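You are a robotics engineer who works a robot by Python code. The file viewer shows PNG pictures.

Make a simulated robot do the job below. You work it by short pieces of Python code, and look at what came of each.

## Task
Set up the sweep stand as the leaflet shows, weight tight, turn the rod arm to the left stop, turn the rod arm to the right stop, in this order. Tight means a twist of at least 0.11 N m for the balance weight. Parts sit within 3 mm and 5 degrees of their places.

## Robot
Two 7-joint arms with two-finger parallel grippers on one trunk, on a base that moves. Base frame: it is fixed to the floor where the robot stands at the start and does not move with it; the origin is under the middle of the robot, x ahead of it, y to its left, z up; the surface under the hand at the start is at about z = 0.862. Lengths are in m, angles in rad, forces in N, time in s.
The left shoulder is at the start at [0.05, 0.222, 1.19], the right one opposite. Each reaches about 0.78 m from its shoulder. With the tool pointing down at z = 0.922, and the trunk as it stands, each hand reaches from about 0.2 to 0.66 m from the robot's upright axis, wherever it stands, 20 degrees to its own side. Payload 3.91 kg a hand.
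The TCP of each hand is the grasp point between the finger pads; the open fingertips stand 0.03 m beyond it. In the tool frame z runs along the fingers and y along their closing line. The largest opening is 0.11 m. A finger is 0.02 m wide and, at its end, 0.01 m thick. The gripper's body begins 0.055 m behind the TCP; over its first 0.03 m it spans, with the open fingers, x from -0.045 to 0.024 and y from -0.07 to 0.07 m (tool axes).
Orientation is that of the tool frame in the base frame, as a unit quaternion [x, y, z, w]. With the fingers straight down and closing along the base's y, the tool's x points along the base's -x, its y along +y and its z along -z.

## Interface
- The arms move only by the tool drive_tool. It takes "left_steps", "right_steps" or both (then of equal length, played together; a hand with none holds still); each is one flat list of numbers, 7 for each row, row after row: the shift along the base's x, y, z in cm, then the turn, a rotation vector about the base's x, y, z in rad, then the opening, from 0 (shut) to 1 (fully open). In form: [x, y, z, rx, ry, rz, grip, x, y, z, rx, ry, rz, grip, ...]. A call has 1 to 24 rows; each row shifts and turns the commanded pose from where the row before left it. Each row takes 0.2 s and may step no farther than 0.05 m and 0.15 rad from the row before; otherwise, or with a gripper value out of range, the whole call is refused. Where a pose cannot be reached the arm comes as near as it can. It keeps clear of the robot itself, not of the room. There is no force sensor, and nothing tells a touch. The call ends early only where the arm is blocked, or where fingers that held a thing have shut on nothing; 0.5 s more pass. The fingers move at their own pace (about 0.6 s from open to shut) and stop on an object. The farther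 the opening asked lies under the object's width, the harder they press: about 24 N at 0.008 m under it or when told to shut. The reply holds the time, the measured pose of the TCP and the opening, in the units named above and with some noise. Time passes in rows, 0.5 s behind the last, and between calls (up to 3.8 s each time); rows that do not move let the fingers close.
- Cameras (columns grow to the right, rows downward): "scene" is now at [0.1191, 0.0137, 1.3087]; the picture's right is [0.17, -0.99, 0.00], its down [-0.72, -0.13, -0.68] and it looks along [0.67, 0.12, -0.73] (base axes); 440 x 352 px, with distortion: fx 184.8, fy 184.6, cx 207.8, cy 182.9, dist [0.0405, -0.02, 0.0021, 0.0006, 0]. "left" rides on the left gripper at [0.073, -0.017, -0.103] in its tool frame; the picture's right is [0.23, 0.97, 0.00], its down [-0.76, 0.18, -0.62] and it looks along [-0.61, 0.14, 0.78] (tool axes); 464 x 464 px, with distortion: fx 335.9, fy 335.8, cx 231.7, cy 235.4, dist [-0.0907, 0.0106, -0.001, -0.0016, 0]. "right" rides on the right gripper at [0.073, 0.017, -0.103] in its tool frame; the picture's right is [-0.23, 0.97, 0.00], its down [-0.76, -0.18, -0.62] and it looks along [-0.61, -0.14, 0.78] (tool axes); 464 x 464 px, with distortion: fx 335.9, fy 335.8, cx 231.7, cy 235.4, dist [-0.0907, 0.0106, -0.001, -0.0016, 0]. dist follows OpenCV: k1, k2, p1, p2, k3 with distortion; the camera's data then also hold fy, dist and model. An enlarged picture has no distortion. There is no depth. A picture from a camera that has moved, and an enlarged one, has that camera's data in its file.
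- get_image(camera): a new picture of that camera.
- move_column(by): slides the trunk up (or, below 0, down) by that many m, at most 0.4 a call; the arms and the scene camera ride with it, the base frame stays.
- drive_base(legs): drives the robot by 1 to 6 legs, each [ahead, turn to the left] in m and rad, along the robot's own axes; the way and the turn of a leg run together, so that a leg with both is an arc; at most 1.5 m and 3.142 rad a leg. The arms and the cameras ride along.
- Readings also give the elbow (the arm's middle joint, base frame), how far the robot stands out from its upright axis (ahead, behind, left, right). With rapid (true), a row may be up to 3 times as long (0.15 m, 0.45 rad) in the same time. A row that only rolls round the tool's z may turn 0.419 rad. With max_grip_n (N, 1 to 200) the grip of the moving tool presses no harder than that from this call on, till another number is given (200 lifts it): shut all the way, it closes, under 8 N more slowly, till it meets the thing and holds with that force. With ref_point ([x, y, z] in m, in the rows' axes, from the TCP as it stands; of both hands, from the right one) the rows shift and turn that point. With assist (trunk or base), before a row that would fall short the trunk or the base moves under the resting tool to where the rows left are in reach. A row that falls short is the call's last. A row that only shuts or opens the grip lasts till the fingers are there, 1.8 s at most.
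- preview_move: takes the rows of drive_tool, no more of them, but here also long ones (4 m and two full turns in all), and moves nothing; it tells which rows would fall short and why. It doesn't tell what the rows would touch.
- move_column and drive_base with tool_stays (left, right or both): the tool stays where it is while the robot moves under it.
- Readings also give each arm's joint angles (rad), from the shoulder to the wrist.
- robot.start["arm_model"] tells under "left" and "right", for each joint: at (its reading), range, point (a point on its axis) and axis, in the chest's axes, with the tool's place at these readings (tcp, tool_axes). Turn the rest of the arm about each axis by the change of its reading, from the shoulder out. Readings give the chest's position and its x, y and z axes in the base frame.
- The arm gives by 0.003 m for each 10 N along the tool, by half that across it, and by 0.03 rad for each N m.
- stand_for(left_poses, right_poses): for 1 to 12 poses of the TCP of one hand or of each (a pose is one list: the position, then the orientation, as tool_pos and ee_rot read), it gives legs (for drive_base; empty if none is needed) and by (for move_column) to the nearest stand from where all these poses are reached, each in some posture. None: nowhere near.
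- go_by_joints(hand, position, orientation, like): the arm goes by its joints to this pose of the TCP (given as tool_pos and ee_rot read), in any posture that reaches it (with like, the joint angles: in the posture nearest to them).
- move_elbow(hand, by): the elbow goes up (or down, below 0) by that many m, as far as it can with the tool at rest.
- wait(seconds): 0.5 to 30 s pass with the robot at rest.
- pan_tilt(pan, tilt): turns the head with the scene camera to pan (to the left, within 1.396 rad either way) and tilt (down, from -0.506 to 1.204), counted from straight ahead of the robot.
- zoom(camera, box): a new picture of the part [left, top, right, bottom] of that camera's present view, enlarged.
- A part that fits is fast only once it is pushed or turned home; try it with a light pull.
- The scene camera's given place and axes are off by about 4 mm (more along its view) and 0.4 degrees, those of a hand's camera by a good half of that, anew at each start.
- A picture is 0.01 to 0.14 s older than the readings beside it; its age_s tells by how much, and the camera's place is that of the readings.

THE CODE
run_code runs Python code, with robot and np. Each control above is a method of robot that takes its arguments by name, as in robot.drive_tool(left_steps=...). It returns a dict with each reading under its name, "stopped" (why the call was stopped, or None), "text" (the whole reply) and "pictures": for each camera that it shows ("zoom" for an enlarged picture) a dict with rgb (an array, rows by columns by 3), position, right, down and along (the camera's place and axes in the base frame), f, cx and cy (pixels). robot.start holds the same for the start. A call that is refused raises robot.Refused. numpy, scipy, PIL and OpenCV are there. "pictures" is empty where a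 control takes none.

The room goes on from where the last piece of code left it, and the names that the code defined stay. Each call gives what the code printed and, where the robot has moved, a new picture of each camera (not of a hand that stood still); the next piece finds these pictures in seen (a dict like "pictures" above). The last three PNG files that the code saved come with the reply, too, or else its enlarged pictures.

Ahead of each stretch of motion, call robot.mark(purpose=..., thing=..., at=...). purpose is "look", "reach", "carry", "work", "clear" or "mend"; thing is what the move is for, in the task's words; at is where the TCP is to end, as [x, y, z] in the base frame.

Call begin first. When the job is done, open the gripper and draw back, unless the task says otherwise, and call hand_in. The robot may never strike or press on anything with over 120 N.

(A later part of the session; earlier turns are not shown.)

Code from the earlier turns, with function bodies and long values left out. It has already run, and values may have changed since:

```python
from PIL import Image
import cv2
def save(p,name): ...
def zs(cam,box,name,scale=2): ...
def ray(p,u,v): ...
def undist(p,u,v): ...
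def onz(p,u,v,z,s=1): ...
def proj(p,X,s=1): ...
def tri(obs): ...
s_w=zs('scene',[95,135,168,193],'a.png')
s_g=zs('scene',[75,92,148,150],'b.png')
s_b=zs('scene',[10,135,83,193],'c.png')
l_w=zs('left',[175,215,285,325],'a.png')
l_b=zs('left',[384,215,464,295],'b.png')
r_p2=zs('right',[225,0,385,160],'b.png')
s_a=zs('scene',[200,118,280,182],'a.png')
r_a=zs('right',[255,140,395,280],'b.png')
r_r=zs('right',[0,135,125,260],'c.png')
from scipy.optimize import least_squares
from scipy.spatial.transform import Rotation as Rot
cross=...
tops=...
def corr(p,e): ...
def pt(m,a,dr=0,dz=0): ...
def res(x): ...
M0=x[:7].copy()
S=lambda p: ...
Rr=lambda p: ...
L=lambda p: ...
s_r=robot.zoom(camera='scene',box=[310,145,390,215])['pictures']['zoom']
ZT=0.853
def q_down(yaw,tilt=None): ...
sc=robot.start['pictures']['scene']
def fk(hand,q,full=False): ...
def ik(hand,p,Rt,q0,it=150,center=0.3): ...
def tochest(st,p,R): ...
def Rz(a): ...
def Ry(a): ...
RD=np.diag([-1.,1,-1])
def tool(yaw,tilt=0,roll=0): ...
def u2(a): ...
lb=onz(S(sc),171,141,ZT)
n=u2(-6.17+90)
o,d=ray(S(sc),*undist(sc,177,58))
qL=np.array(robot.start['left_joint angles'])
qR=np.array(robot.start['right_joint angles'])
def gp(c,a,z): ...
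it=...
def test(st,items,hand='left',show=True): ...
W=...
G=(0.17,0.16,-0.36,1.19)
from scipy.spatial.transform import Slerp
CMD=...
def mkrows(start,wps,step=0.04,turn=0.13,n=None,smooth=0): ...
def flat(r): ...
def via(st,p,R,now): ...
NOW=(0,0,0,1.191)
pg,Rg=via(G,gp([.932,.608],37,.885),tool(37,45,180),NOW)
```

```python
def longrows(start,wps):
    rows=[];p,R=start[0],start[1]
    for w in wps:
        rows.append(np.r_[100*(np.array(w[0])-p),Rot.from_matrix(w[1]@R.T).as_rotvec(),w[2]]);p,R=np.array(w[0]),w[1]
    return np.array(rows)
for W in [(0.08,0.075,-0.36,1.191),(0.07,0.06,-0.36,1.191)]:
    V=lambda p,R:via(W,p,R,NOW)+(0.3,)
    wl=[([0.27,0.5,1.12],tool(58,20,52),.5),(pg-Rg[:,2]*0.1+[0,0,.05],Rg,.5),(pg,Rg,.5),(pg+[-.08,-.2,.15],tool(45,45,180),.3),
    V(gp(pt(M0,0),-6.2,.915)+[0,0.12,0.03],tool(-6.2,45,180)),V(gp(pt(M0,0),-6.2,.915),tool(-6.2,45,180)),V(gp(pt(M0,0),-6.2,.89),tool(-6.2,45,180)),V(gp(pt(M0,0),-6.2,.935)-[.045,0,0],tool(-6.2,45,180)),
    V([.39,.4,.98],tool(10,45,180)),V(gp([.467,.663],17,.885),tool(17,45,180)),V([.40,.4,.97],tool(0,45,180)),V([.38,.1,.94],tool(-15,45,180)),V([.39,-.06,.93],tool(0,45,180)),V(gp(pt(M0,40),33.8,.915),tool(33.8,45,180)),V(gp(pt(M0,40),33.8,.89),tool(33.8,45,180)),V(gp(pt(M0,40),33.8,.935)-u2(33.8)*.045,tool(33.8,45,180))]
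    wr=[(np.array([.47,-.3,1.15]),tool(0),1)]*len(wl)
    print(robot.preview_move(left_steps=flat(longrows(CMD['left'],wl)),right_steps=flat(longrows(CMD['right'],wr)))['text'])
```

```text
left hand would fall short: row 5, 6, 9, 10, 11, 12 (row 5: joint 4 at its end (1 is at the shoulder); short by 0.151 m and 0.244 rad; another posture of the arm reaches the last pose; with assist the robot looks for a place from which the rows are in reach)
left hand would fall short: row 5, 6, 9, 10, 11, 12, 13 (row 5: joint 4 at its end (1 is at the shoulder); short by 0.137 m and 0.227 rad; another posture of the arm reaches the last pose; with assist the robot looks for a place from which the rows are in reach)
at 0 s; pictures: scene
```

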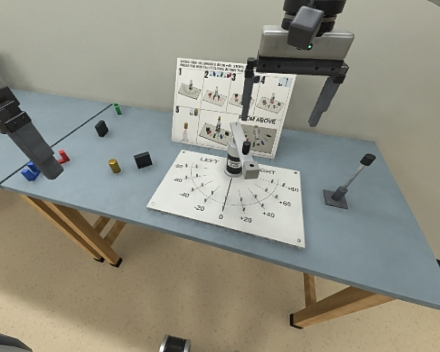

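```python
def simlegs(s,legs):
    x,y,h=s
    for d,a in legs:
        if abs(a)<1e-9: x+=d*np.cos(h);y+=d*np.sin(h)
        else: x+=d/a*(np.sin(h+a)-np.sin(h));y+=d/a*(np.cos(h)-np.cos(h+a))
        h+=a
    return np.array([x,y,h])
s0=robot.start['robot x, y, heading'];Gs=np.array([0.17,0.165,-0.38])
f=lambda v:[[0.03,v[0]],[v[1],0],[0.04,v[2]]]
v=least_squares(lambda v:simlegs(s0,f(v))-Gs,[.9,.2,-1.2]).x;legs=[[round(float(a),4) for a in l] for l in f(v)];print(legs)
robot.mark(purpose='reach',thing='green gate',at=[0.911,0.592,0.885])
r=robot.drive_base(legs=legs);print(r['text']);LAST=r
```

```text
[[0.03, 0.9257], [0.1776, 0.0], [0.04, -1.3017]]
time_s: 7.4
left_tool_pos: [0.5234, 0.3537, 1.1616]
left_ee_rot: [0.184, 0.983, -0.001, 0.0]
left_opening: 0.1099
left_joint angles: [0.152, 1.993, 0.333, 2.278, -0.934, 1.641, -2.372]
left_elbow: [0.3915, 0.6096, 1.3221]
right_tool_pos: [0.5739, -0.0553, 1.1621]
right_ee_rot: [0.183, 0.983, 0.0, 0.0]
right_opening: 0.11
right_joint angles: [1.922, 0.34, -1.534, 1.412, -1.264, 1.77, -2.032]
right_elbow: [0.3545, -0.2305, 1.2891]
trunk travel left (down, up): [-0.432, 0.05]
robot x, y, heading: [0.1658, 0.1692, -0.372]
stands out: [0.507, 0.293, 0.564, 0.364]
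chest position: [0.1648, 0.1685, 1.1916]
chest axes: [[0.9323, -0.3617, 0.0], [0.3617, 0.9323, 0.0003], [-0.0001, -0.0003, 1.0]]
head pan, tilt: [0.173, 0.824]
at 7 s; pictures: scene, right, left
```

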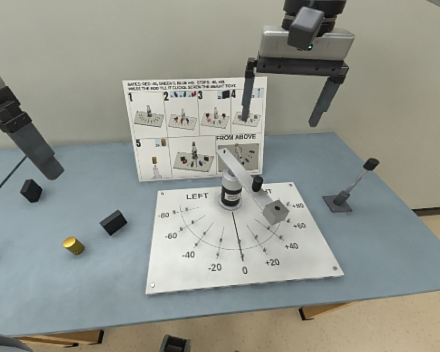

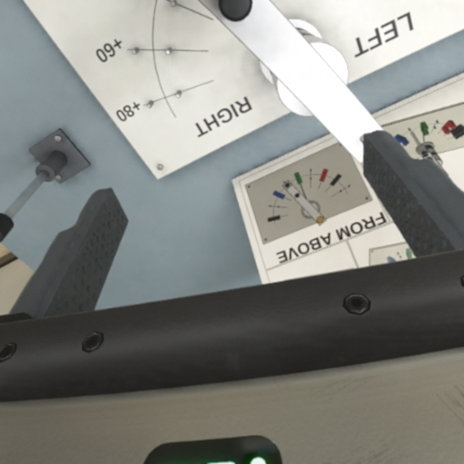

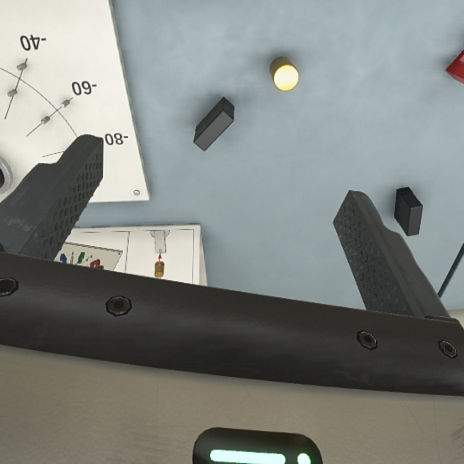

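```python
a=zs('scene',[180,72,262,136],'a.png')
l2_w=zs('left',[185,45,305,165],'b.png')
l2_p=zs('left',[0,50,150,200],'c.png')
l2_s=robot.zoom(camera='left',box=[370,172,448,250])['pictures']['zoom']
```

```text
at 7 s; pictures: a.png, b.png, c.png
```

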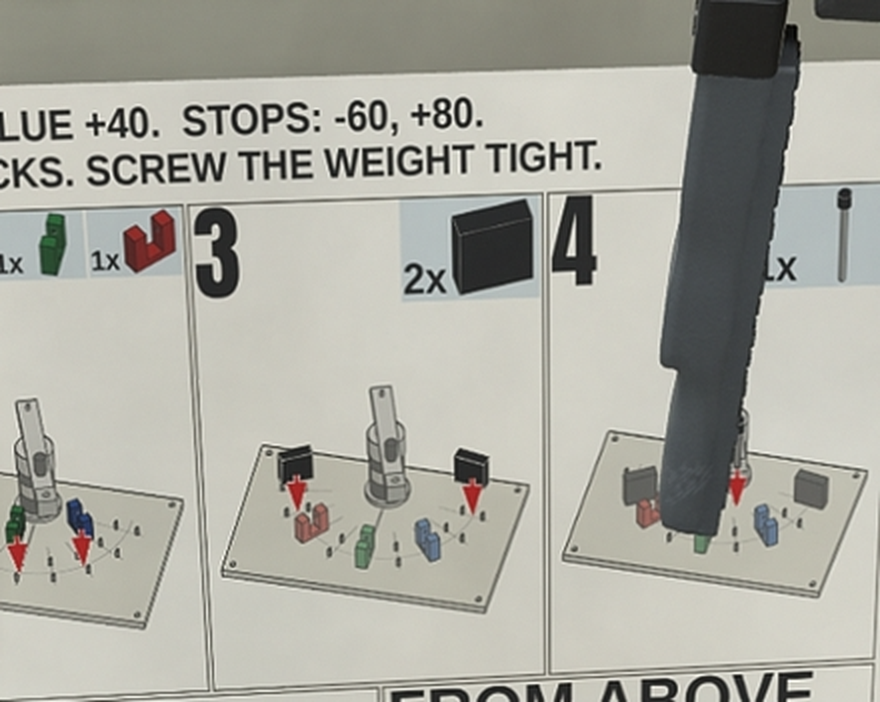

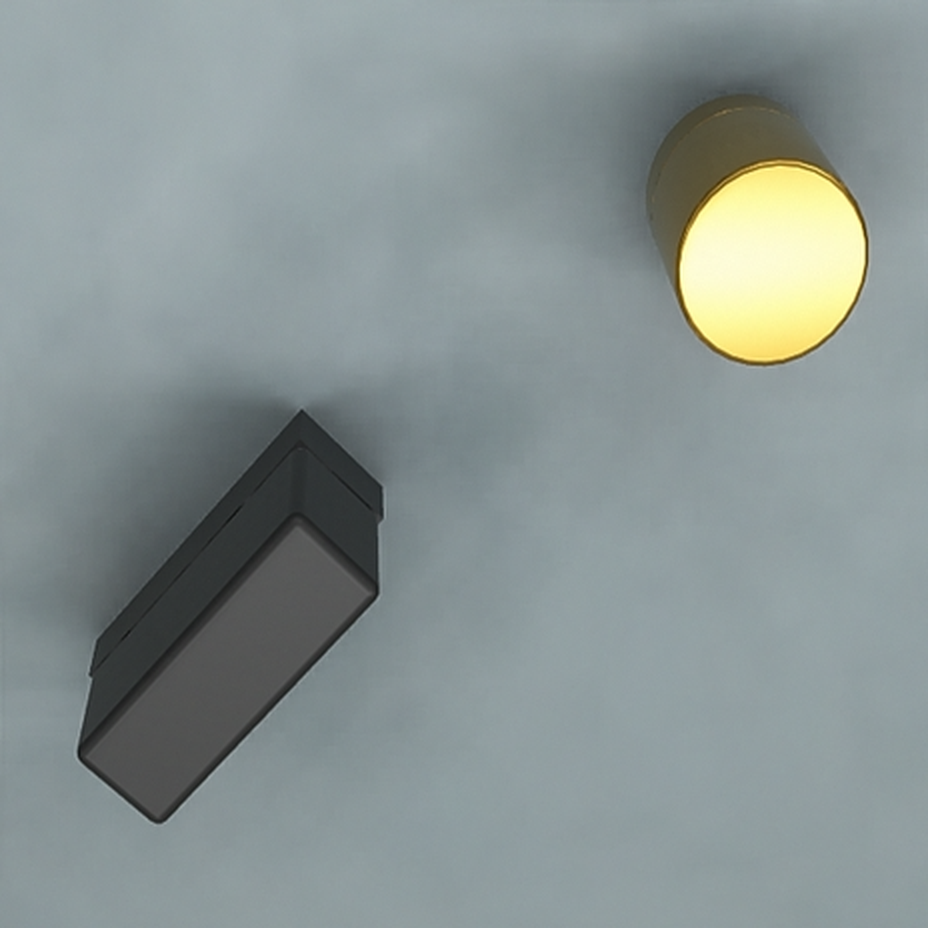

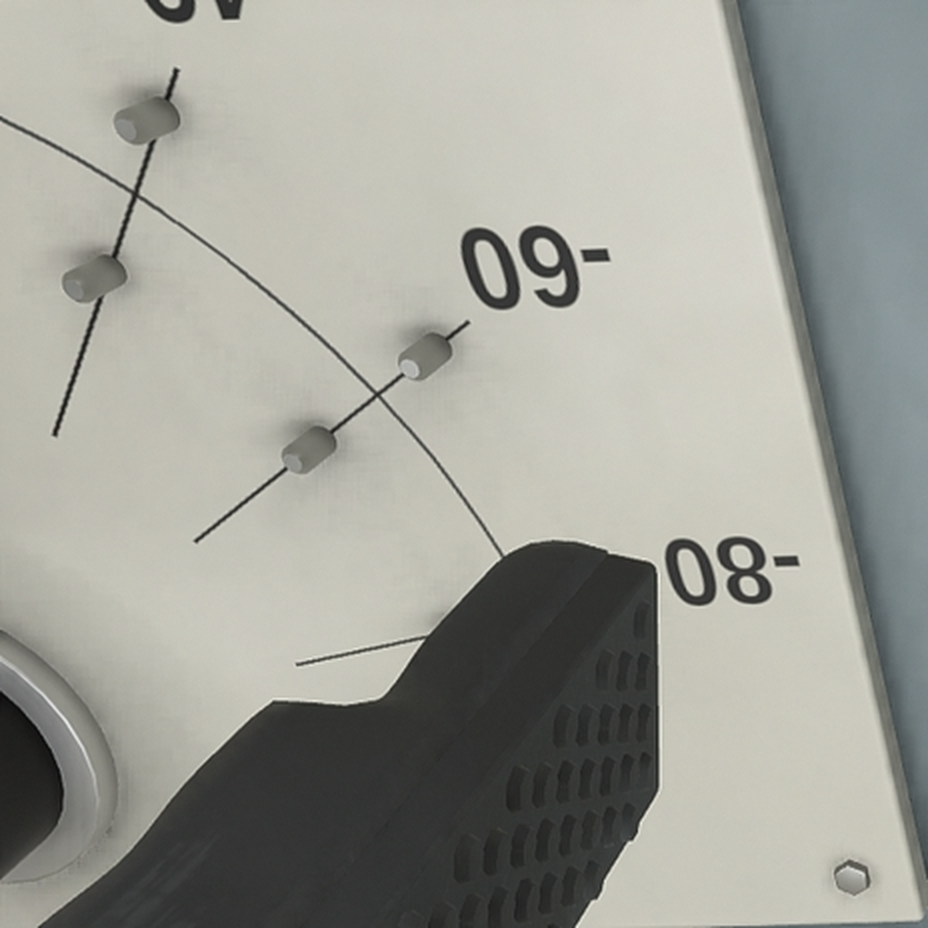

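```python
s2_a=zs('scene',[205,142,305,228],'a.png')
s2_p=zs('scene',[150,185,270,280],'b.png')
def show(p,name,scale=2,pts=None,lines=None,gamma=1):
    im=np.asarray(p['rgb']).astype(np.uint8)
    if gamma!=1: im=(255*(im/255.)**gamma).astype(np.uint8)
    im=np.array(Image.fromarray(im).resize((im.shape[1]*scale,im.shape[0]*scale),Image.LANCZOS))
    if pts is not None:
        for u,v in proj(p,np.array(pts),scale):
            if abs(u)<5000 and abs(v)<5000: cv2.drawMarker(im,(int(round(u)),int(round(v))),(255,0,255),cv2.MARKER_CROSS,9,1)
    if lines is not None:
        for A,B in lines:
            (u,v),(u2_,v2)=proj(p,np.array([A,B]),scale)
            if max(abs(u),abs(v),abs(u2_),abs(v2))<20000: cv2.line(im,(int(u*16),int(v*16)),(int(u2_*16),int(v2*16)),(255,0,255),1,cv2.LINE_AA,4)
    Image.fromarray(im).save(name)
show(l2_s,'c.png',gamma=.6)
```

```text
at 7 s; pictures: a.png, b.png, c.png
```

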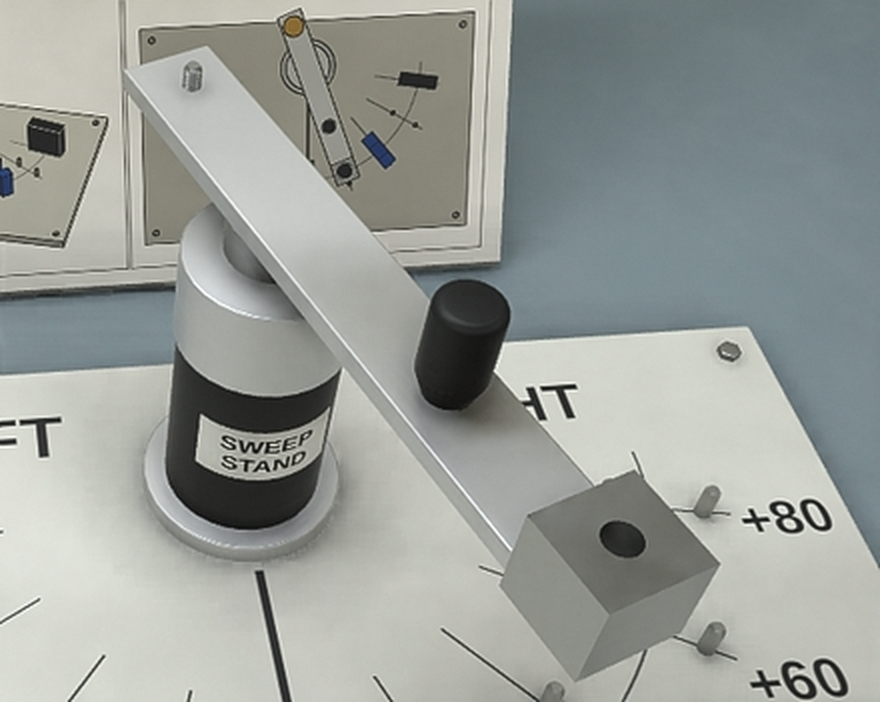

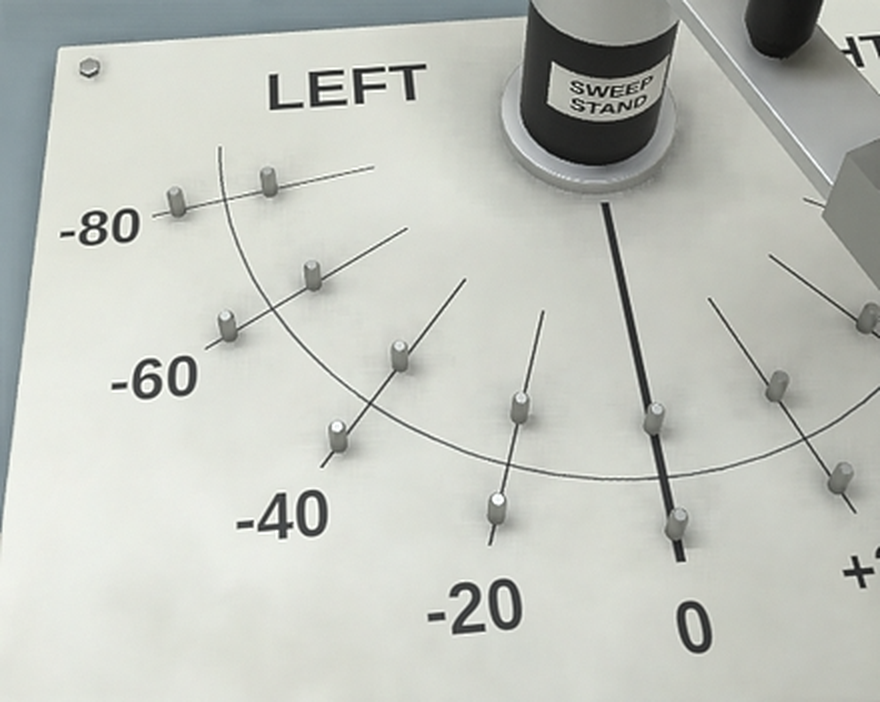

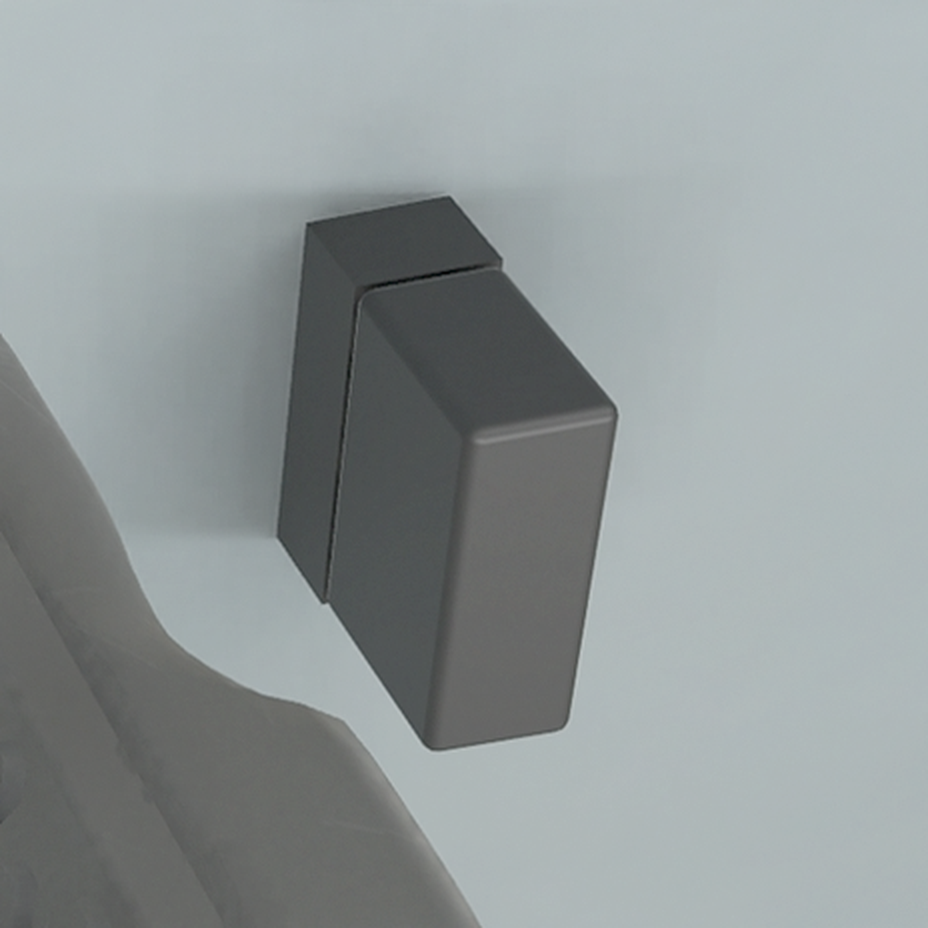

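```python
for p in(l2_w,l2_p,l2_s): print(p['position'],p['along'],p['f'],p['cx'],p['cy'])
def cc(p,e):
    q=dict(p);B=np.array([p['right'],p['down'],p['along']]).T
    U,_,Vt=np.linalg.svd(B);B=U@Vt
    q['position']=np.array(p['position'])+B@e[:3];B=B@cv2.Rodrigues(np.array(e[3:],float))[0]
    q['right'],q['down'],q['along']=B.T
    return q
OBS=[] # (cam,station,pic,{key:uv})
for c,p,d in cross: OBS.append((c,0,p,{('x',a):uv for a,uv in d.items()}))
for c,p,d in tops: OBS.append((c,0,p,{('pin',)+k:uv for k,uv in d.items()}))
OBS+=[('left',1,l2_p,{('x',-40):(136,194),('x',-60):(378,395),('pin',-40,1):(126,129),('pin',-40,-1):(73,289),('pin',-60,1):(410,368),('pin',-60,-1):(293,462),'boltBL':(852,879),('in',-40):(55,436),('in',-60):(195,542),('in',-80):(297,664),('out',-40):(177,68),('out',-60):(469,322)}),
('scene',1,s2_p,{('x',-80):(226,199),('x',-60):(273,309),('x',-40):(371,403),('x',-20):(509,464),('x',0):(663,478),('x',20):(805,438),'boltBL':(89,66),('pin',-60,1):(226,315),('pin',-60,-1):(312,265),('pin',-40,1):(337,426),('pin',-40,-1):(400,345),('pin',-20,1):(498,498),('pin',-20,-1):(521,397),('pin',0,1):(680,514),('pin',0,-1):(657,407),('in',-80):(374,167),('in',-60):(408,229),('in',-40):(465,279),('in',-20):(543,311),('in',20):(709,298),('out',-60):(205,349),('out',-40):(321,467),('out',-20):(491,545)}),
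('scene',0,s_a,{'hole':(571.5,520),'c1':(512,573),'c2':(662,566),'c3':(629,471),'c4':(484,477),'c1low':(492,671),'handle':(518,272),'studtop':(399,48)}),
('right',0,r_p2,{'hole':(250,558),'c1':(322,384),'c2':(91,508),'c3':(187,716),'c4':(403,607),'c1low':(295,340)}),
('right',0,r_a,{'handle':(322,252)}),
('scene',1,s2_a,{'hole':(622,538.5),'c1':(610,613),'c2':(720,563),'c3':(635,471),'c4':(528,515),'c1low':(577,681),'handle':(471,304),'studtop':(193,64)}),
('scene',0,s_w,{'wtop':(208,320),'s1a':(521,412),'s1b':(689,356)}),('left',0,l_w,{'wtop':(700,473),'s1a':(314,335),'s1b':(89,417),'s1c':(354,391)}),
('left',1,l2_w,{'wtop':(773,264),'s1a':(302,409),'s1b':(96,642),'s1c':(383,488)}),
('scene',0,s_g,{'s2a':(292,543),'s2b':(342,546),'s2c':(406,466)}),('left',1,l2_s,{'s2a':(450,196),'s2b':(307,223),'s2c':(277,537)}),
('scene',0,s_r,{'rodtop':(644,113),'holdtop':(374,442)}),('right',0,r_r,{'rodtop':(38,824),'holdtop':(405,383)}),
('scene',0,s_b,{'b1':(132,455),'b2':(201,452),'b3':(232,411),'b1l':(234,557),'b2l':(302,553),'b5':(206,362)}),('left',0,l_b,{'b1':(580,428),'b2':(458,432),'b3':(426,511),'b1l':(457,254),'b2l':(338,260),'b5':(498,607)})]
CAMS=['scene','right','left']
def mpt(m,k):
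    if k[0]=='x': return pt(m,k[1])
    if k[0]=='pin': return pt(m,k[1],k[2]*m[5],m[6])
    if k[0]=='in': return pt(m,k[1],m[7])
    if k[0]=='out': return pt(m,k[1],m[8])
def bundle(sp=.0005,sr=.0012):
    global M,E,PT,ST
    names=sorted({k for o in OBS for k in o[3] if isinstance(k,str)});sts=sorted({(o[0],o[1]) for o in OBS})
    X0=[tri([(o[2],*o[3][n],2) for o in OBS if n in o[3]])[0] for n in names]
    def un(x): return x[:9],dict(zip(CAMS,x[9:27].reshape(3,6))),dict(zip(names,x[27:27+3*len(names)].reshape(-1,3))),dict(zip(sts,x[27+3*len(names):].reshape(-1,6)))
    def res(x):
        m,E,P,T=un(x);out=[]
        for c,s,p,d in OBS:
            q=cc(p,E[c]+T[c,s]);X=[P[k] if isinstance(k,str) else mpt(m,k) for k in d]
            out.append((proj(q,X,2)-np.array(list(d.values()))).ravel()/1.0)
        for c,(a,b) in {'scene':(.0035,.005),'right':(.002,.003),'left':(.002,.003)}.items(): out+=[E[c][:3]/a,E[c][3:]/b]
        for t in T.values(): out+=[t[:3]/sp,t[3:]/sr]
        out.append([(m[4]-.15)/.0002,(m[2]-.862)/.001])
        return np.concatenate(out)
    x0=np.r_[M0,-.06,.028,np.zeros(18),np.ravel(X0),np.zeros(6*len(sts))]
    s=least_squares(res,x0,x_scale='jac',max_nfev=12);M,E,PT,ST=un(s.x)
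    print('M',M,'rms',np.std(s.fun));print(E);print(ST)
bundle()
for k,v in PT.items(): print(k,v)
```

```text
[0.4493 0.3641 1.2635] [ 0.6163 -0.0862 -0.7828] 1234.1 180.3 723.5
[0.4493 0.3641 1.2635] [ 0.6163 -0.0862 -0.7828] 936.9 692.9 559.0
[0.4493 0.3641 1.2635] [ 0.6163 -0.0862 -0.7828] 1818.8 -762.9 369.3
M [ 0.6044  0.0029  0.8618 -0.1067  0.1499  0.018   0.0135 -0.0598  0.0279] rms 0.5839531507542325
{'scene': array([ 0.0009, -0.0054,  0.0028, -0.0072,  0.0021, -0.0025]), 'right': array([-0.0017, -0.0001,  0.0009,  0.0006,  0.0021,  0.0027]), 'left': array([ 0.0024, -0.0007, -0.0021, -0.0013,  0.0004,  0.0004])}
{('left', 0): array([ 0.0001, -0.0002, -0.0002,  0.0003,  0.0004, -0.0002]), ('left', 1): array([ 0.    ,  0.0002,  0.    , -0.0005, -0.0003,  0.0002]), ('right', 0): array([-0.0001, -0.    ,  0.0001,  0.0001,  0.0003,  0.0004]), ('scene', 0): array([ 0.    , -0.0003,  0.    , -0.0005,  0.0005,  0.0002]), ('scene', 1): array([-0.    ,  0.0002,  0.0001,  0.0001, -0.0004, -0.0004])}
b1 [0.4452 0.6733 0.8887]
b1l [0.4447 0.6737 0.849 ]
b2 [0.4497 0.6564 0.8887]
b2l [0.4497 0.6564 0.8492]
b3 [0.465  0.6614 0.8884]
b5 [0.4801 0.6833 0.8887]
boltBL [0.6705 0.202  0.8642]
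c1 [ 0.4405 -0.0211  1.0197]
c1low [ 0.4404 -0.0212  0.9902]
c2 [ 0.4481 -0.052   1.0195]
c3 [ 0.4773 -0.0449  1.0193]
c4 [ 0.4695 -0.0141  1.0196]
handle [ 0.5221 -0.0173  1.0364]
holdtop [ 0.5406 -0.3127  0.8985]
hole [ 0.4588 -0.033   1.0196]
rodtop [ 0.5412 -0.3128  1.0202]
s1a [0.5629 0.3416 0.8494]
s1b [0.5953 0.3011 0.8496]
s1c [0.5776 0.3528 0.8477]
s2a [0.7228 0.5891 0.8497]
s2b [0.725  0.5717 0.8489]
s2c [0.7765 0.5759 0.8492]
studtop [0.6606 0.0167 1.0118]
wtop [0.5407 0.4122 0.8939]
at 7 s; pictures: none, as the robot has not moved
```

```python
ZT=0.850
S=lambda p:cc(p,E['scene']);Rr=lambda p:cc(p,E['right']);L=lambda p:cc(p,E['left'])
gt=np.array([onz(S(s_g),u,v,ZT+.04,2) for u,v in [(480,188),(527,178),(505,129),(461,136)]]);print(gt,gt.mean(0))
cg=gt.mean(0)
def sync(r=None,hands=('left','right')):
    r=r or LAST
    for h in hands: CMD[h][0]=np.array(r[h+'_tool_pos']);CMD[h][1]=Rot.from_quat(r[h+'_ee_rot']).as_matrix()
def brief(r,hands):
    print('t',r['time_s'],'stopped',r['stopped'],'chest',r['chest position'])
    for h in hands:
        R=Rot.from_quat(r[h+'_ee_rot']).as_matrix()
        print(h,np.array(r[h+'_tool_pos']),'d(mm)',(1000*(np.array(r[h+'_tool_pos'])-CMD[h][0])).round(1),'drot',Rot.from_matrix(R@CMD[h][1].T).as_rotvec().round(3),'open',r[h+'_opening'],'q',np.array(r[h+'_joint angles']),'elb',np.array(r[h+'_elbow']))
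    extra=[l for l in r['text'].split('\n') if l.split(':')[0] not in r]
    if extra: print(extra)
def play(left=None,right=None,check=True,**kw):
    global LAST
    a={}
    if left is not None: a['left_steps']=flat(left)
    if right is not None: a['right_steps']=flat(right)
    if check:
        t=robot.preview_move(**a)['text']
        if 'every row is in reach' not in t: raise RuntimeError(t)
    r=robot.drive_tool(**a,**kw);LAST=r;hs=[]
    for h,rows in(('left',left),('right',right)):
        if rows is None: continue
        hs.append(h)
        for w in np.asarray(rows,float).reshape(-1,7):
            CMD[h][0]=CMD[h][0]+w[:3]/100;CMD[h][1]=Rot.from_rotvec(w[3:6]).as_matrix()@CMD[h][1];CMD[h][2]=w[6]
    brief(r,hs);return r
sync()
Rg=tool(37,45,180);pg=gp(cg,37,ZT+.034)
rl=mkrows(CMD['left'],[([0.68,0.45,1.09],tool(8,22,90),.7),(pg-Rg[:,2]*0.10,Rg,.4)],n=24,smooth=3)
prod,Rrod=via((0.055,0.055,-0.34,1.191),[.541,-.313,1.15],tool(-19.5),(0.1648,0.1685,-0.371,1.191));print(prod)
rr=mkrows(CMD['right'],[(prod,Rrod,.42)],n=24)
print(np.linalg.norm(rl[:,3:6],axis=1).max())
robot.mark(purpose='reach',thing='green gate',at=list(pg))
r=play(rl,rr,rapid=True)
```

```text
[[0.9112 0.6037 0.89  ]
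 [0.9226 0.5895 0.89  ]
 [0.9618 0.6199 0.89  ]
 [0.9526 0.6346 0.89  ]] [0.9371 0.6119 0.89  ]
[ 0.6392 -0.2144  1.15  ]
0.17258682840843734
t 12.9 stopped None chest [0.165, 0.1688, 1.192]
left [0.8603 0.5531 0.9551] d(mm) [ 0.5 -0.6  0.4] drot [-0.002 -0.001 -0.001] open 0.0438 q [ 0.562  1.035 -0.384  1.33  -2.737  1.26   1.066] elb [0.4757 0.5545 1.0639]
right [ 0.6392 -0.2139  1.1501] d(mm) [0.  0.5 0.1] drot [-0.002  0.    -0.003] open 0.0458 q [ 1.857  0.337 -1.597  0.826 -1.415  1.805 -2.635] elb [ 0.3606 -0.2305  1.2721]
at 13 s; pictures: scene, right, left
```

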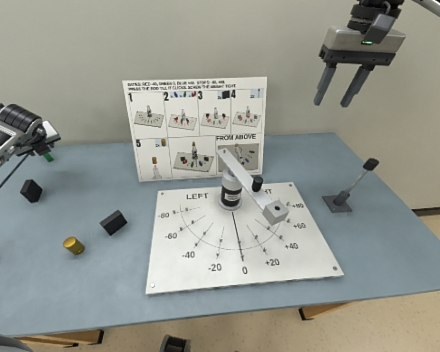

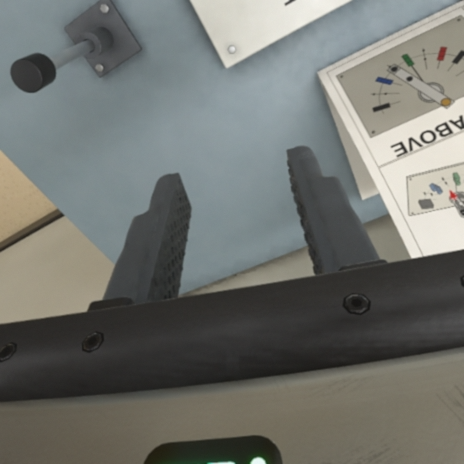

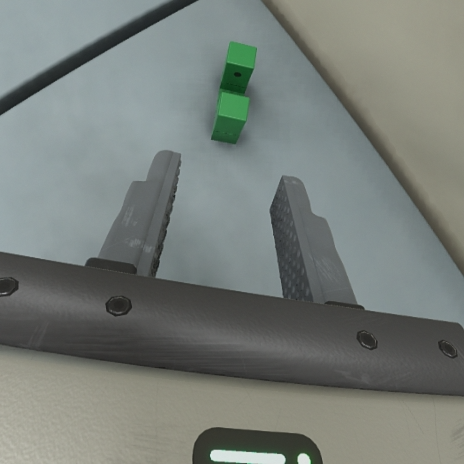

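```python
def zat(cam,X,margin=8,minsize=78):
    "zoom on world points X"
    p0=robot.get_image(camera=cam)['pictures'][cam]
    uv=proj(cc(p0,E[cam]),X);lo=uv.min(0)-margin;hi=uv.max(0)+margin;c=(lo+hi)/2
    asp=0.8 if cam=='scene' else 1.0
    w=max(hi[0]-lo[0],(hi[1]-lo[1])/asp,minsize)/2
    H,Wd=p0['rgb'].shape[:2]
    box=[max(0,c[0]-w),max(0,c[1]-w*asp),min(Wd,c[0]+w),min(H,c[1]+w*asp)]
    return robot.zoom(camera=cam,box=[int(round(b)) for b in box])['pictures']['zoom']
def boxpts(c,a,h,l=.052,w=.018):
    return np.array([np.array(c)+Rz(a)@[sx*l/2,sy*w/2,z] for z in(0,h) for sx,sy in((-1,-1),(1,-1),(1,1),(-1,1))])
l3_g=zat('left',boxpts([cg[0],cg[1],ZT],37,.04));show(L(l3_g),'a.png',pts=boxpts([cg[0],cg[1],ZT],37,.04))
r3_r=zs('right',[0,0,150,150],'b.png')
s3=zs('scene',[0,95,90,175],'c.png')
```

```text
at 13 s; pictures: a.png, b.png, c.png
```

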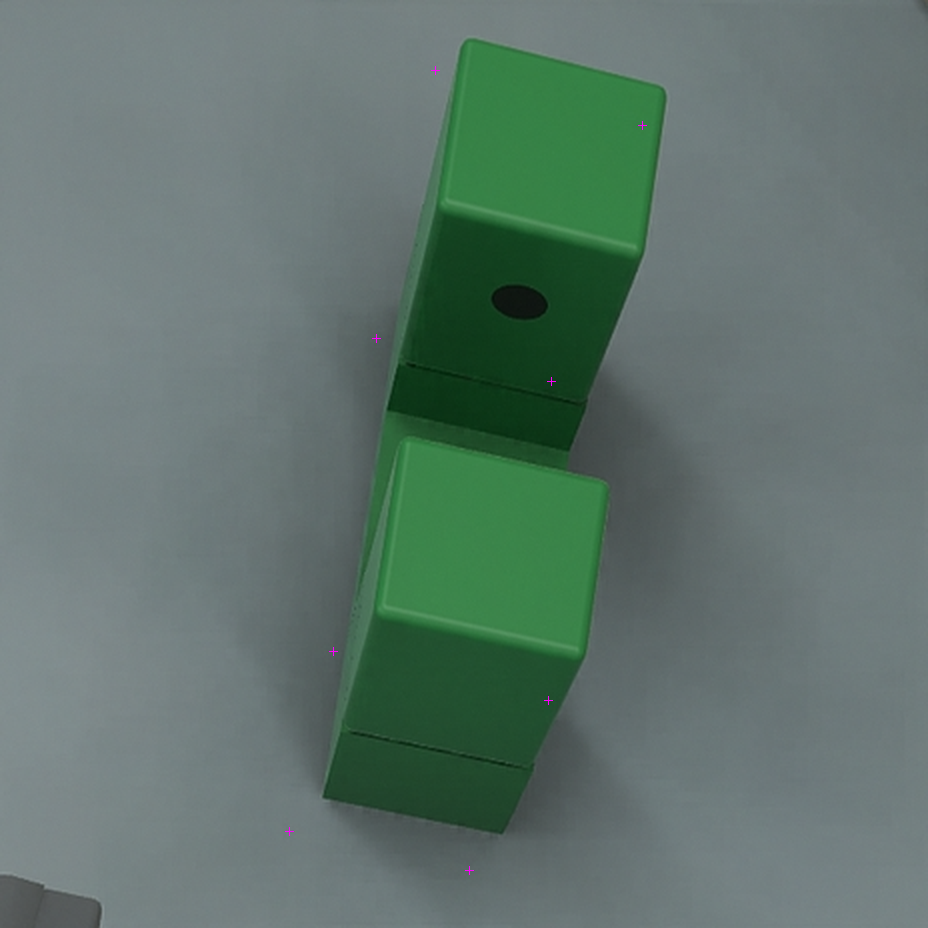

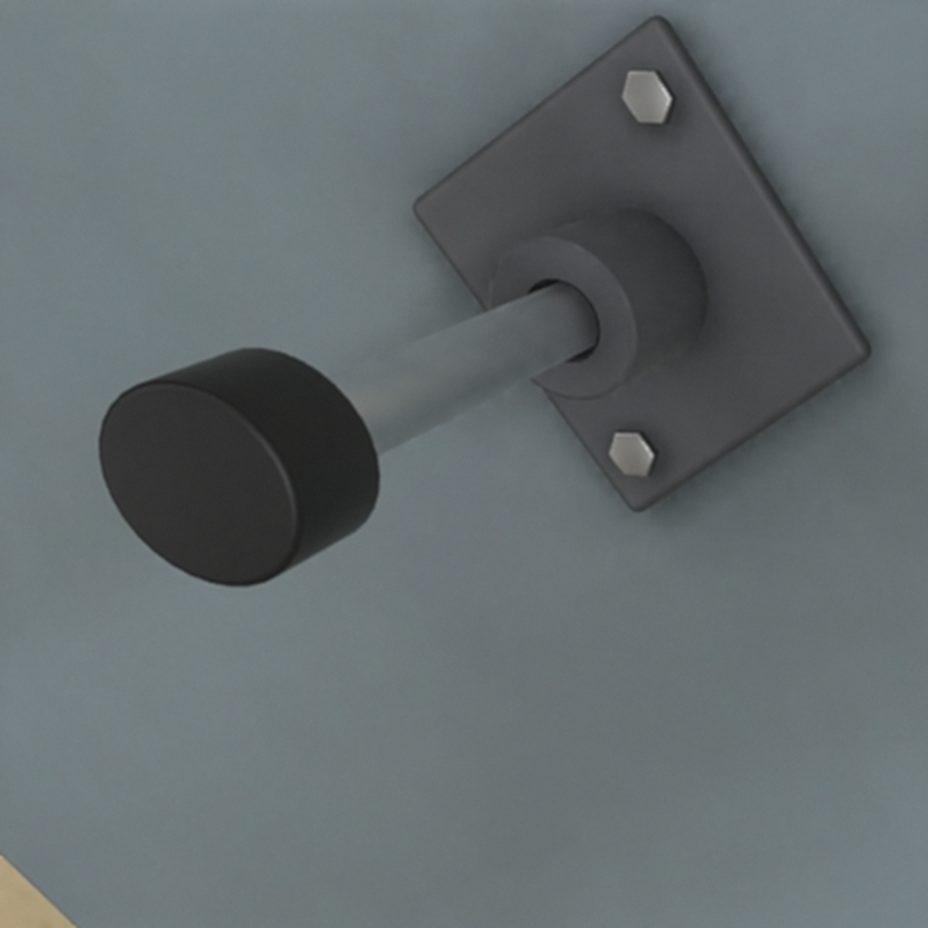

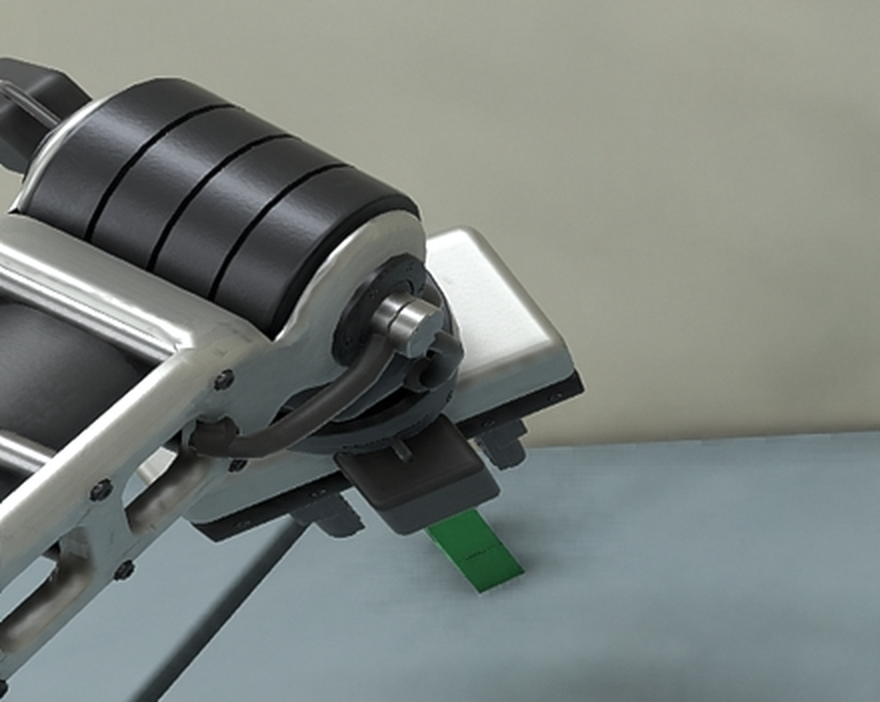

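```python
def gm(hs,hb,w,h,s): return np.array([(-26,w,0),(-26,-w,0),(-26,-w,hs),(-26,w,h),(-26,-w,h),(26,w,h),(26,-w,h),(-s,w,h),(-s,-w,h),(s,w,h),(s,-w,h),(s,w,hb),(s,-w,hb),(s,w,hs),(s,-w,hs)])/1000
uv=np.array([(323,797),(503,833),(535,767),(377,611),(585,657),(464,34),(669,86),(401,432),(611,480),(439,205),(643,255),(388,411),(570,450),(399,363),(588,403)])
def f(x): return (proj(L(l3_g),gm(*x[4:])@Rz(x[3]).T+x[:3],2)-uv).ravel()
s=least_squares(f,[cg[0],cg[1],ZT,37,15,5,9,40,10],x_scale='jac');print(s.x,s.fun.round(1))
def f2(x): return f(np.r_[x[:2],ZT,x[2:]])
s2=least_squares(f2,np.delete(s.x,2),x_scale='jac');print(s2.x,s2.fun.round(1))
print(tri([(L(l3_g),323,797,2),(S(s3),479,593,2)]),tri([(L(l3_g),503,833,2),(S(s3),525,572,2)]))
```

```text
[ 0.9424  0.613   0.8483 37.9913 16.7648  8.2237  8.9817 40.4176 10.2303] [ 1.3 -0.  -0.6  0.1 -1.2  0.3 -2.2  0.1  1.7 -0.5  0.1  0.4 -0.3 -0.3
  1.4  0.5  1.1 -0.2 -1.4  0.6  1.3  0.2  0.4 -1.2 -1.5  0.7  1.1 -1.9
 -1.4  1. ]
[ 0.9419  0.6127 37.9743 16.2558  7.6982  8.9348 39.6965 10.1663] [ 1.5 -0.8 -0.  -0.6 -1.4  1.3 -2.5  1.6  1.3  1.1  0.3 -0.9 -0.2 -1.5
  1.4  0.4  1.  -0.3 -1.5  0.8  1.2  0.5  0.4 -1.2 -1.5  0.8  1.2 -2.2
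 -1.2  0.7]
(array([0.9154, 0.605 , 0.8488]), [0.0012, 0.0012]) (array([0.9265, 0.5907, 0.8488]), [0.0012, 0.0012])
at 13 s; pictures: none, as the robot has not moved
```

```python
cg=np.array([.942,.613,ZT]);Rg=tool(38,45,180);pg=cg-0.024*u2(38)+[0,0,.033]
def hold(g,n=1): return np.array([[0,0,0,0,0,0,g]]*n,float)
def chain(start,segs):
    "segs: list of (wps,kwargs)"
    out=[];s=list(start)
    for wps,kw in segs:
        out.append(mkrows(s,wps,**kw));s=[np.array(wps[-1][0],float),wps[-1][1],wps[-1][2]]
    return np.vstack(out)
rows=np.vstack([chain(CMD['left'],[([(pg-Rg[:,2]*0.02,Rg,.38)],dict(n=3)),([(pg,Rg,.36)],dict(n=2))]),hold(.36),hold(0)])
robot.mark(purpose='reach',thing='green gate',at=list(pg))
r=play(rows)
l4_g=zat('left',boxpts(cg,38,.04));show(L(l4_g),'a.png',pts=boxpts(cg,38,.04));R4=dict(LAST)
```

```text
t 14.8 stopped None chest [0.1649, 0.1687, 1.1916]
left [0.9241 0.5983 0.8833] d(mm) [1.  0.1 0.3] drot [-0.003  0.001 -0.003] open 0.0001 q [ 0.974  0.833 -0.82   0.527 -2.618  0.789  0.927] elb [0.5405 0.4866 1.081 ]
at 15 s; pictures: scene, left, a.png
```

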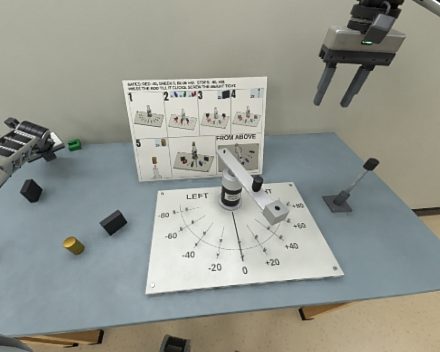

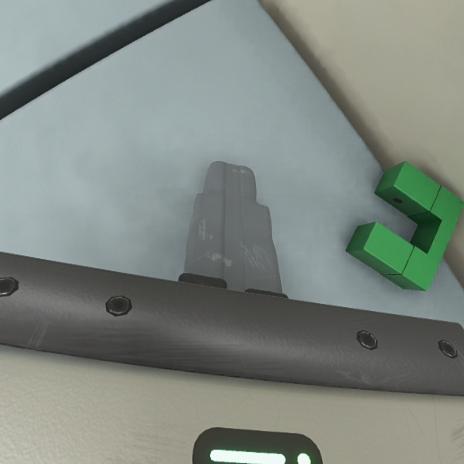

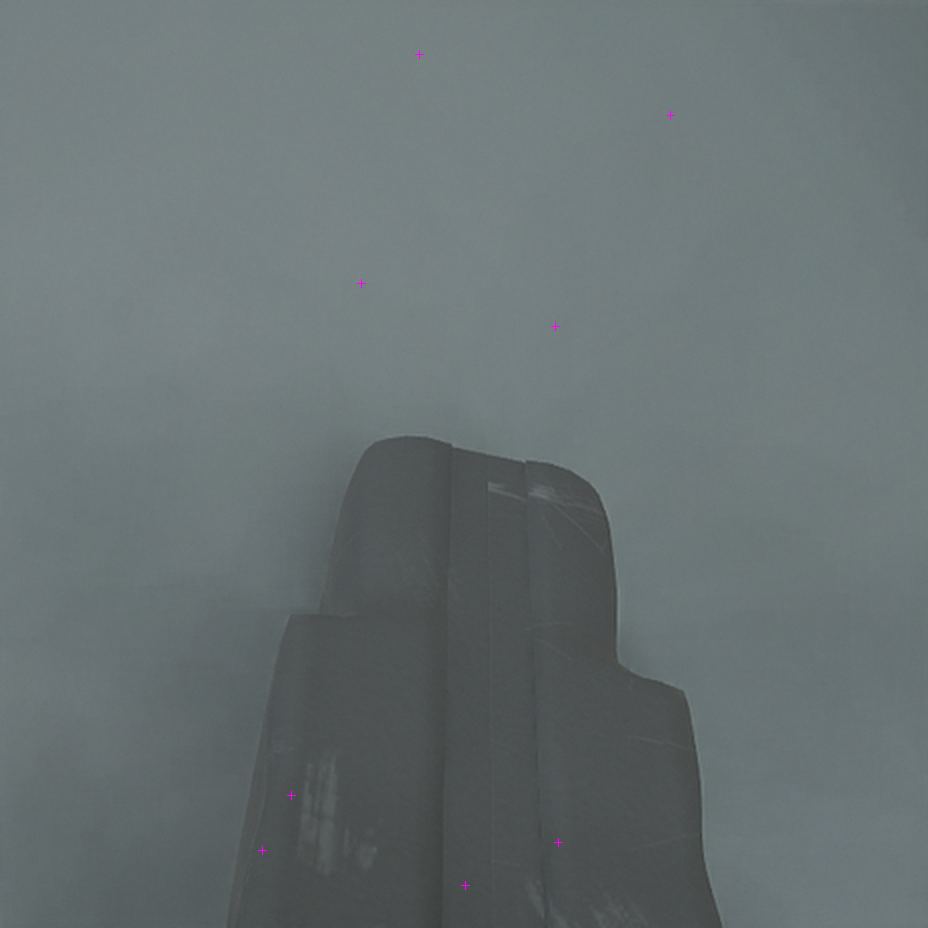

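```python
l5=zs('left',[320,150,464,300],'a.png')
s5=zs('scene',[30,110,103,168],'b.png')
l5f=zs('left',[0,0,464,464],'c.png')
print(r['text'])
```

```text
time_s: 14.8
left_tool_pos: [0.9241, 0.5983, 0.8833]
left_ee_rot: [0.874, 0.3, 0.361, -0.123]
left_opening: 0.0001
left_joint angles: [0.974, 0.833, -0.82, 0.527, -2.618, 0.789, 0.927]
left_elbow: [0.5405, 0.4866, 1.081]
right_tool_pos: [0.6387, -0.2134, 1.1498]
right_ee_rot: [0.185, 0.983, -0.001, 0.0]
right_opening: 0.0458
right_joint angles: [1.857, 0.339, -1.595, 0.833, -1.415, 1.805, -2.632]
right_elbow: [0.3603, -0.2361, 1.2693]
left joints allow a turn about the tool's z of: [4.014, -2.094]
trunk travel left (down, up): [-0.432, 0.05]
robot x, y, heading: [0.1658, 0.1692, -0.372]
stands out: [0.626, 0.293, 0.704, 0.363]
chest position: [0.1649, 0.1687, 1.1916]
chest axes: [[0.9322, -0.3619, 0.0], [0.3619, 0.9322, 0.0], [0.0, 0.0, 1.0]]
head pan, tilt: [0.173, 0.824]
at 15 s; pictures: a.png, b.png, c.png
```

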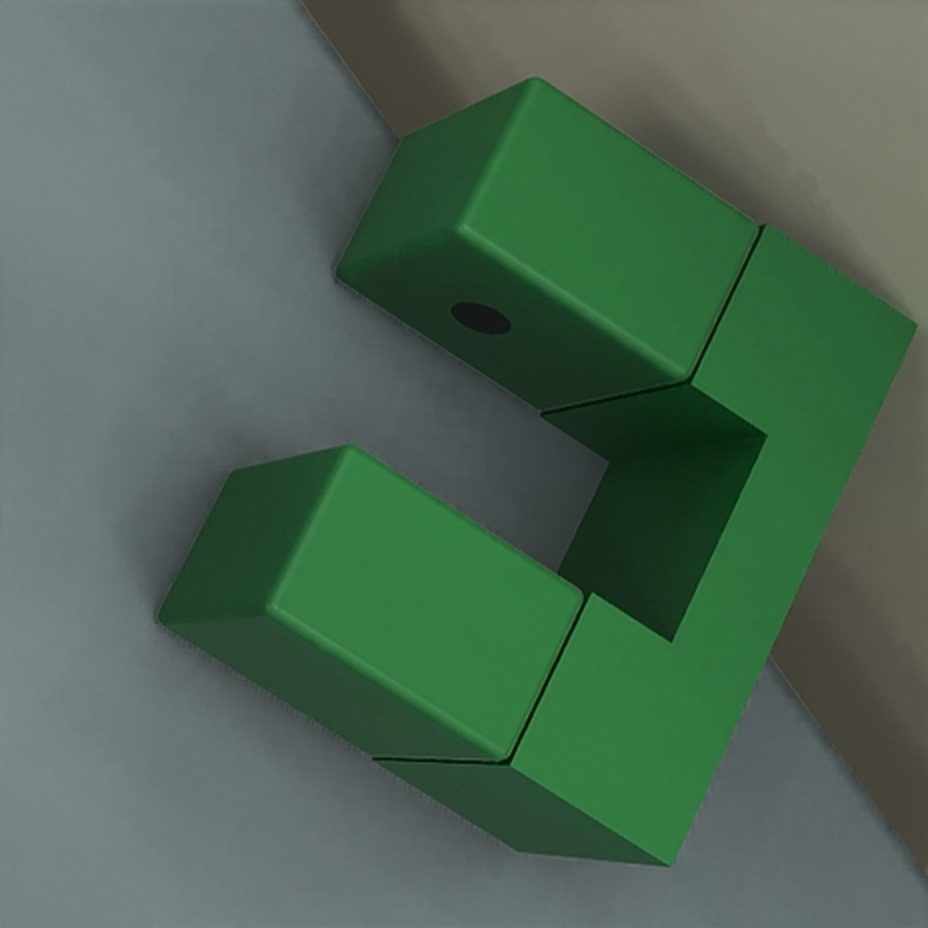

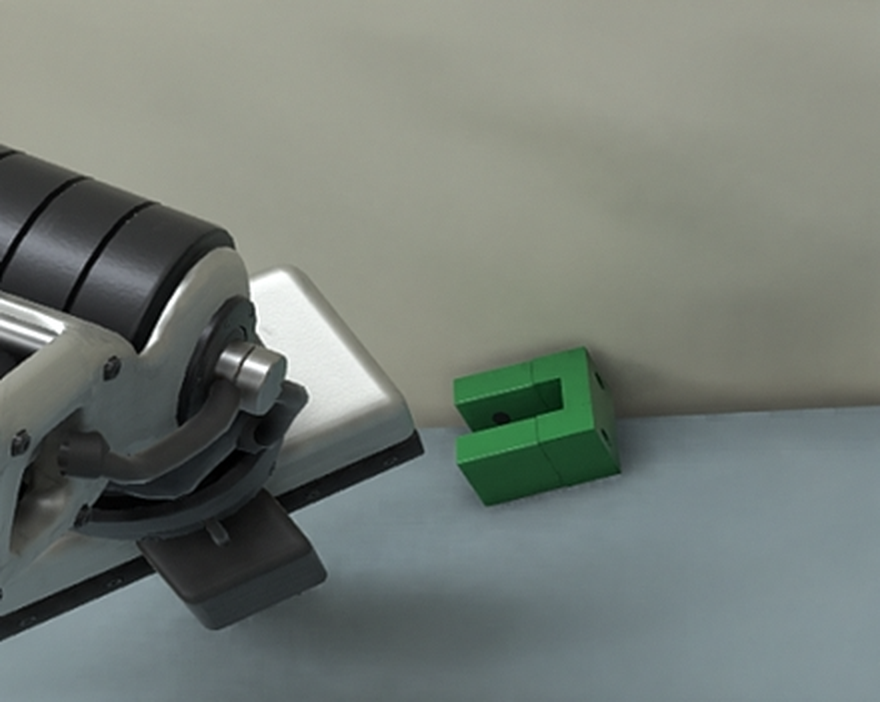

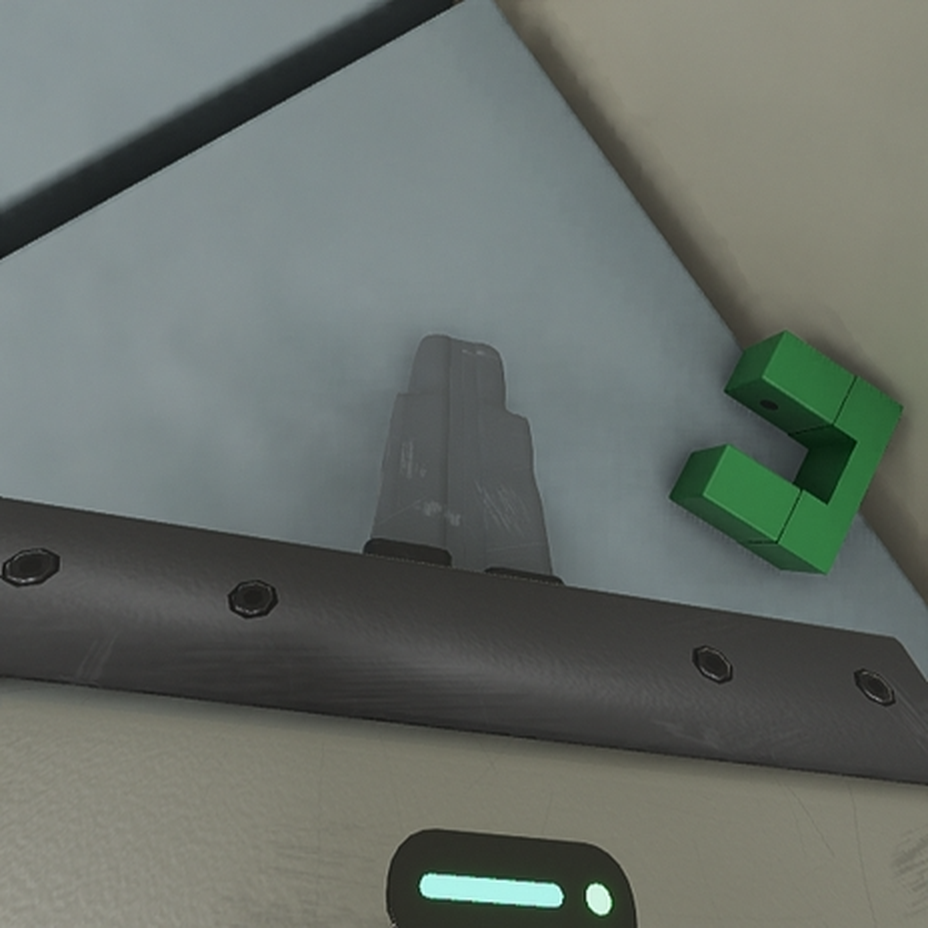

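```python
# lying gate: local a = long axis (far +), b = toward post tops (left +), z up ; origin = middle of base's underside edge
pts=np.array([(26,0,18),(-26,0,18),(26,16,18),(-26,16,18),(10,8,18),(-10,8,18),(10,8,0),(-26,16,0),(-26,0,0),(10,16,18),(-10,16,18),(10,16,0),(26,40,18),(-10,40,18),(-26,40,0),(10,40,0)])/1000
uv=np.array([(918,325),(671,867),(767,223),(511,765),(767,435),(672,642),(608,463),(372,759),(518,851),(693,383),(592,592),(540,415),(534,73),(347,441),(155,621),(333,278)])
def f(x): return (proj(L(l5),pts@Rz(x[3]).T+x[:3],2)-uv).ravel()
s=least_squares(f,[.99,.53,ZT,20],x_scale='jac');print(s.x,s.fun.round(1));LY=s.x
print(pts[[0,1,12,14]]@Rz(LY[3]).T+LY[:3])
e=[onz(L(l5),u,v,LY[2],2) for u,v in [(301,0),(398,140),(770,660),(927,875)]];print(e)
print('edge normal dist',[p@u2(-6.12) for p in e],'corners',(pts[[0,1,12,14]]@Rz(LY[3]).T+LY[:3])@u2(-6.12))
print('front edge',[onz(S(sc),u,v,ZT)@u2(-6.12) for u,v in [(3,183),(150,223),(300,268),(438,303)]])
print(tri([(L(l5),518,851,2),(S(s5),621,472,2)]),tri([(L(l5),918,325,2),(S(s5),585,347,2)]))
print('holes',[ (lambda o,d:Rz(LY[3]).T@(o+d*((LY[:3]-o)@u2(LY[3]+90))/(d@u2(LY[3]+90))-LY[:3]))(*ray(S(s5),u/2,v/2)) for u,v in [(600,381),(605,436)]])
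q1=np.array([ 0.562,1.035,-0.384,1.33,-2.737,1.26,1.066]);q2=np.array(r['left_joint angles'])
for t in np.linspace(0,1,5): print(Rz(-21.25)@fk('left',q1+(q2-q1)*t)[0]+[.165,.1687,1.1916])
x,R,p_,a_=fk('left',(q1+q2)/2,True);J=Rz(-21.25)@np.cross(a_,x-p_).T;print('lateral per joint (mm)',1000*(u2(128)@J)*(q2-q1),'vertical',1000*J[2]*(q2-q1))
```

```text
[ 1.0054  0.5151  0.8499 16.9054] [-1.9 -0.5  0.1 -1.7 -0.4  1.4  0.2  0.1  0.5  0.1 -0.7  1.   1.9 -0.8
  1.7  0.7  0.7 -1.  -2.2  1.8  0.6  0.6  0.1  1.9  3.1 -2.1  5.1 -2.4
 -3.7  0.4 -5.8  0.8]
[[1.0303 0.5227 0.8679]
 [0.9805 0.5075 0.8679]
 [1.0186 0.5609 0.8679]
 [0.9689 0.5458 0.8499]]
[array([1.0198, 0.5763, 0.8499]), array([1.0179, 0.5608, 0.8499]), array([1.0117, 0.5019, 0.8499]), array([1.0093, 0.4771, 0.8499])]
edge normal dist [np.float64(0.9525899311336815), np.float64(0.9523443177859717), np.float64(0.9524122638700002), np.float64(0.952711043696639)] corners [0.9687 0.9208 0.953  0.9052]
front edge [np.float64(0.33993507981361754), np.float64(0.33595036665061273), np.float64(0.3273084023829312), np.float64(0.33355165971981143)]
(array([0.9793, 0.5084, 0.8494]), [0.0014, 0.0014]) (array([1.0289, 0.5233, 0.8672]), [0.0016, 0.0016])
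holes [array([ 0.0075, -0.    ,  0.0119]), array([-0.0298, -0.    ,  0.0138])]
[0.8603 0.5542 0.956 ]
[0.8804 0.5622 0.9254]
[0.8975 0.5713 0.902 ]
[0.9121 0.5831 0.8879]
[0.9243 0.5988 0.885 ]
lateral per joint (mm) [-102.551  -106.9159    0.4162  288.091   -10.4352  -75.2653   -0.0038] vertical [ 200.5567  -60.8175  -95.2923 -143.9371  -10.8033   33.8405    0.0056]
at 15 s; pictures: none, as the robot has not moved
```

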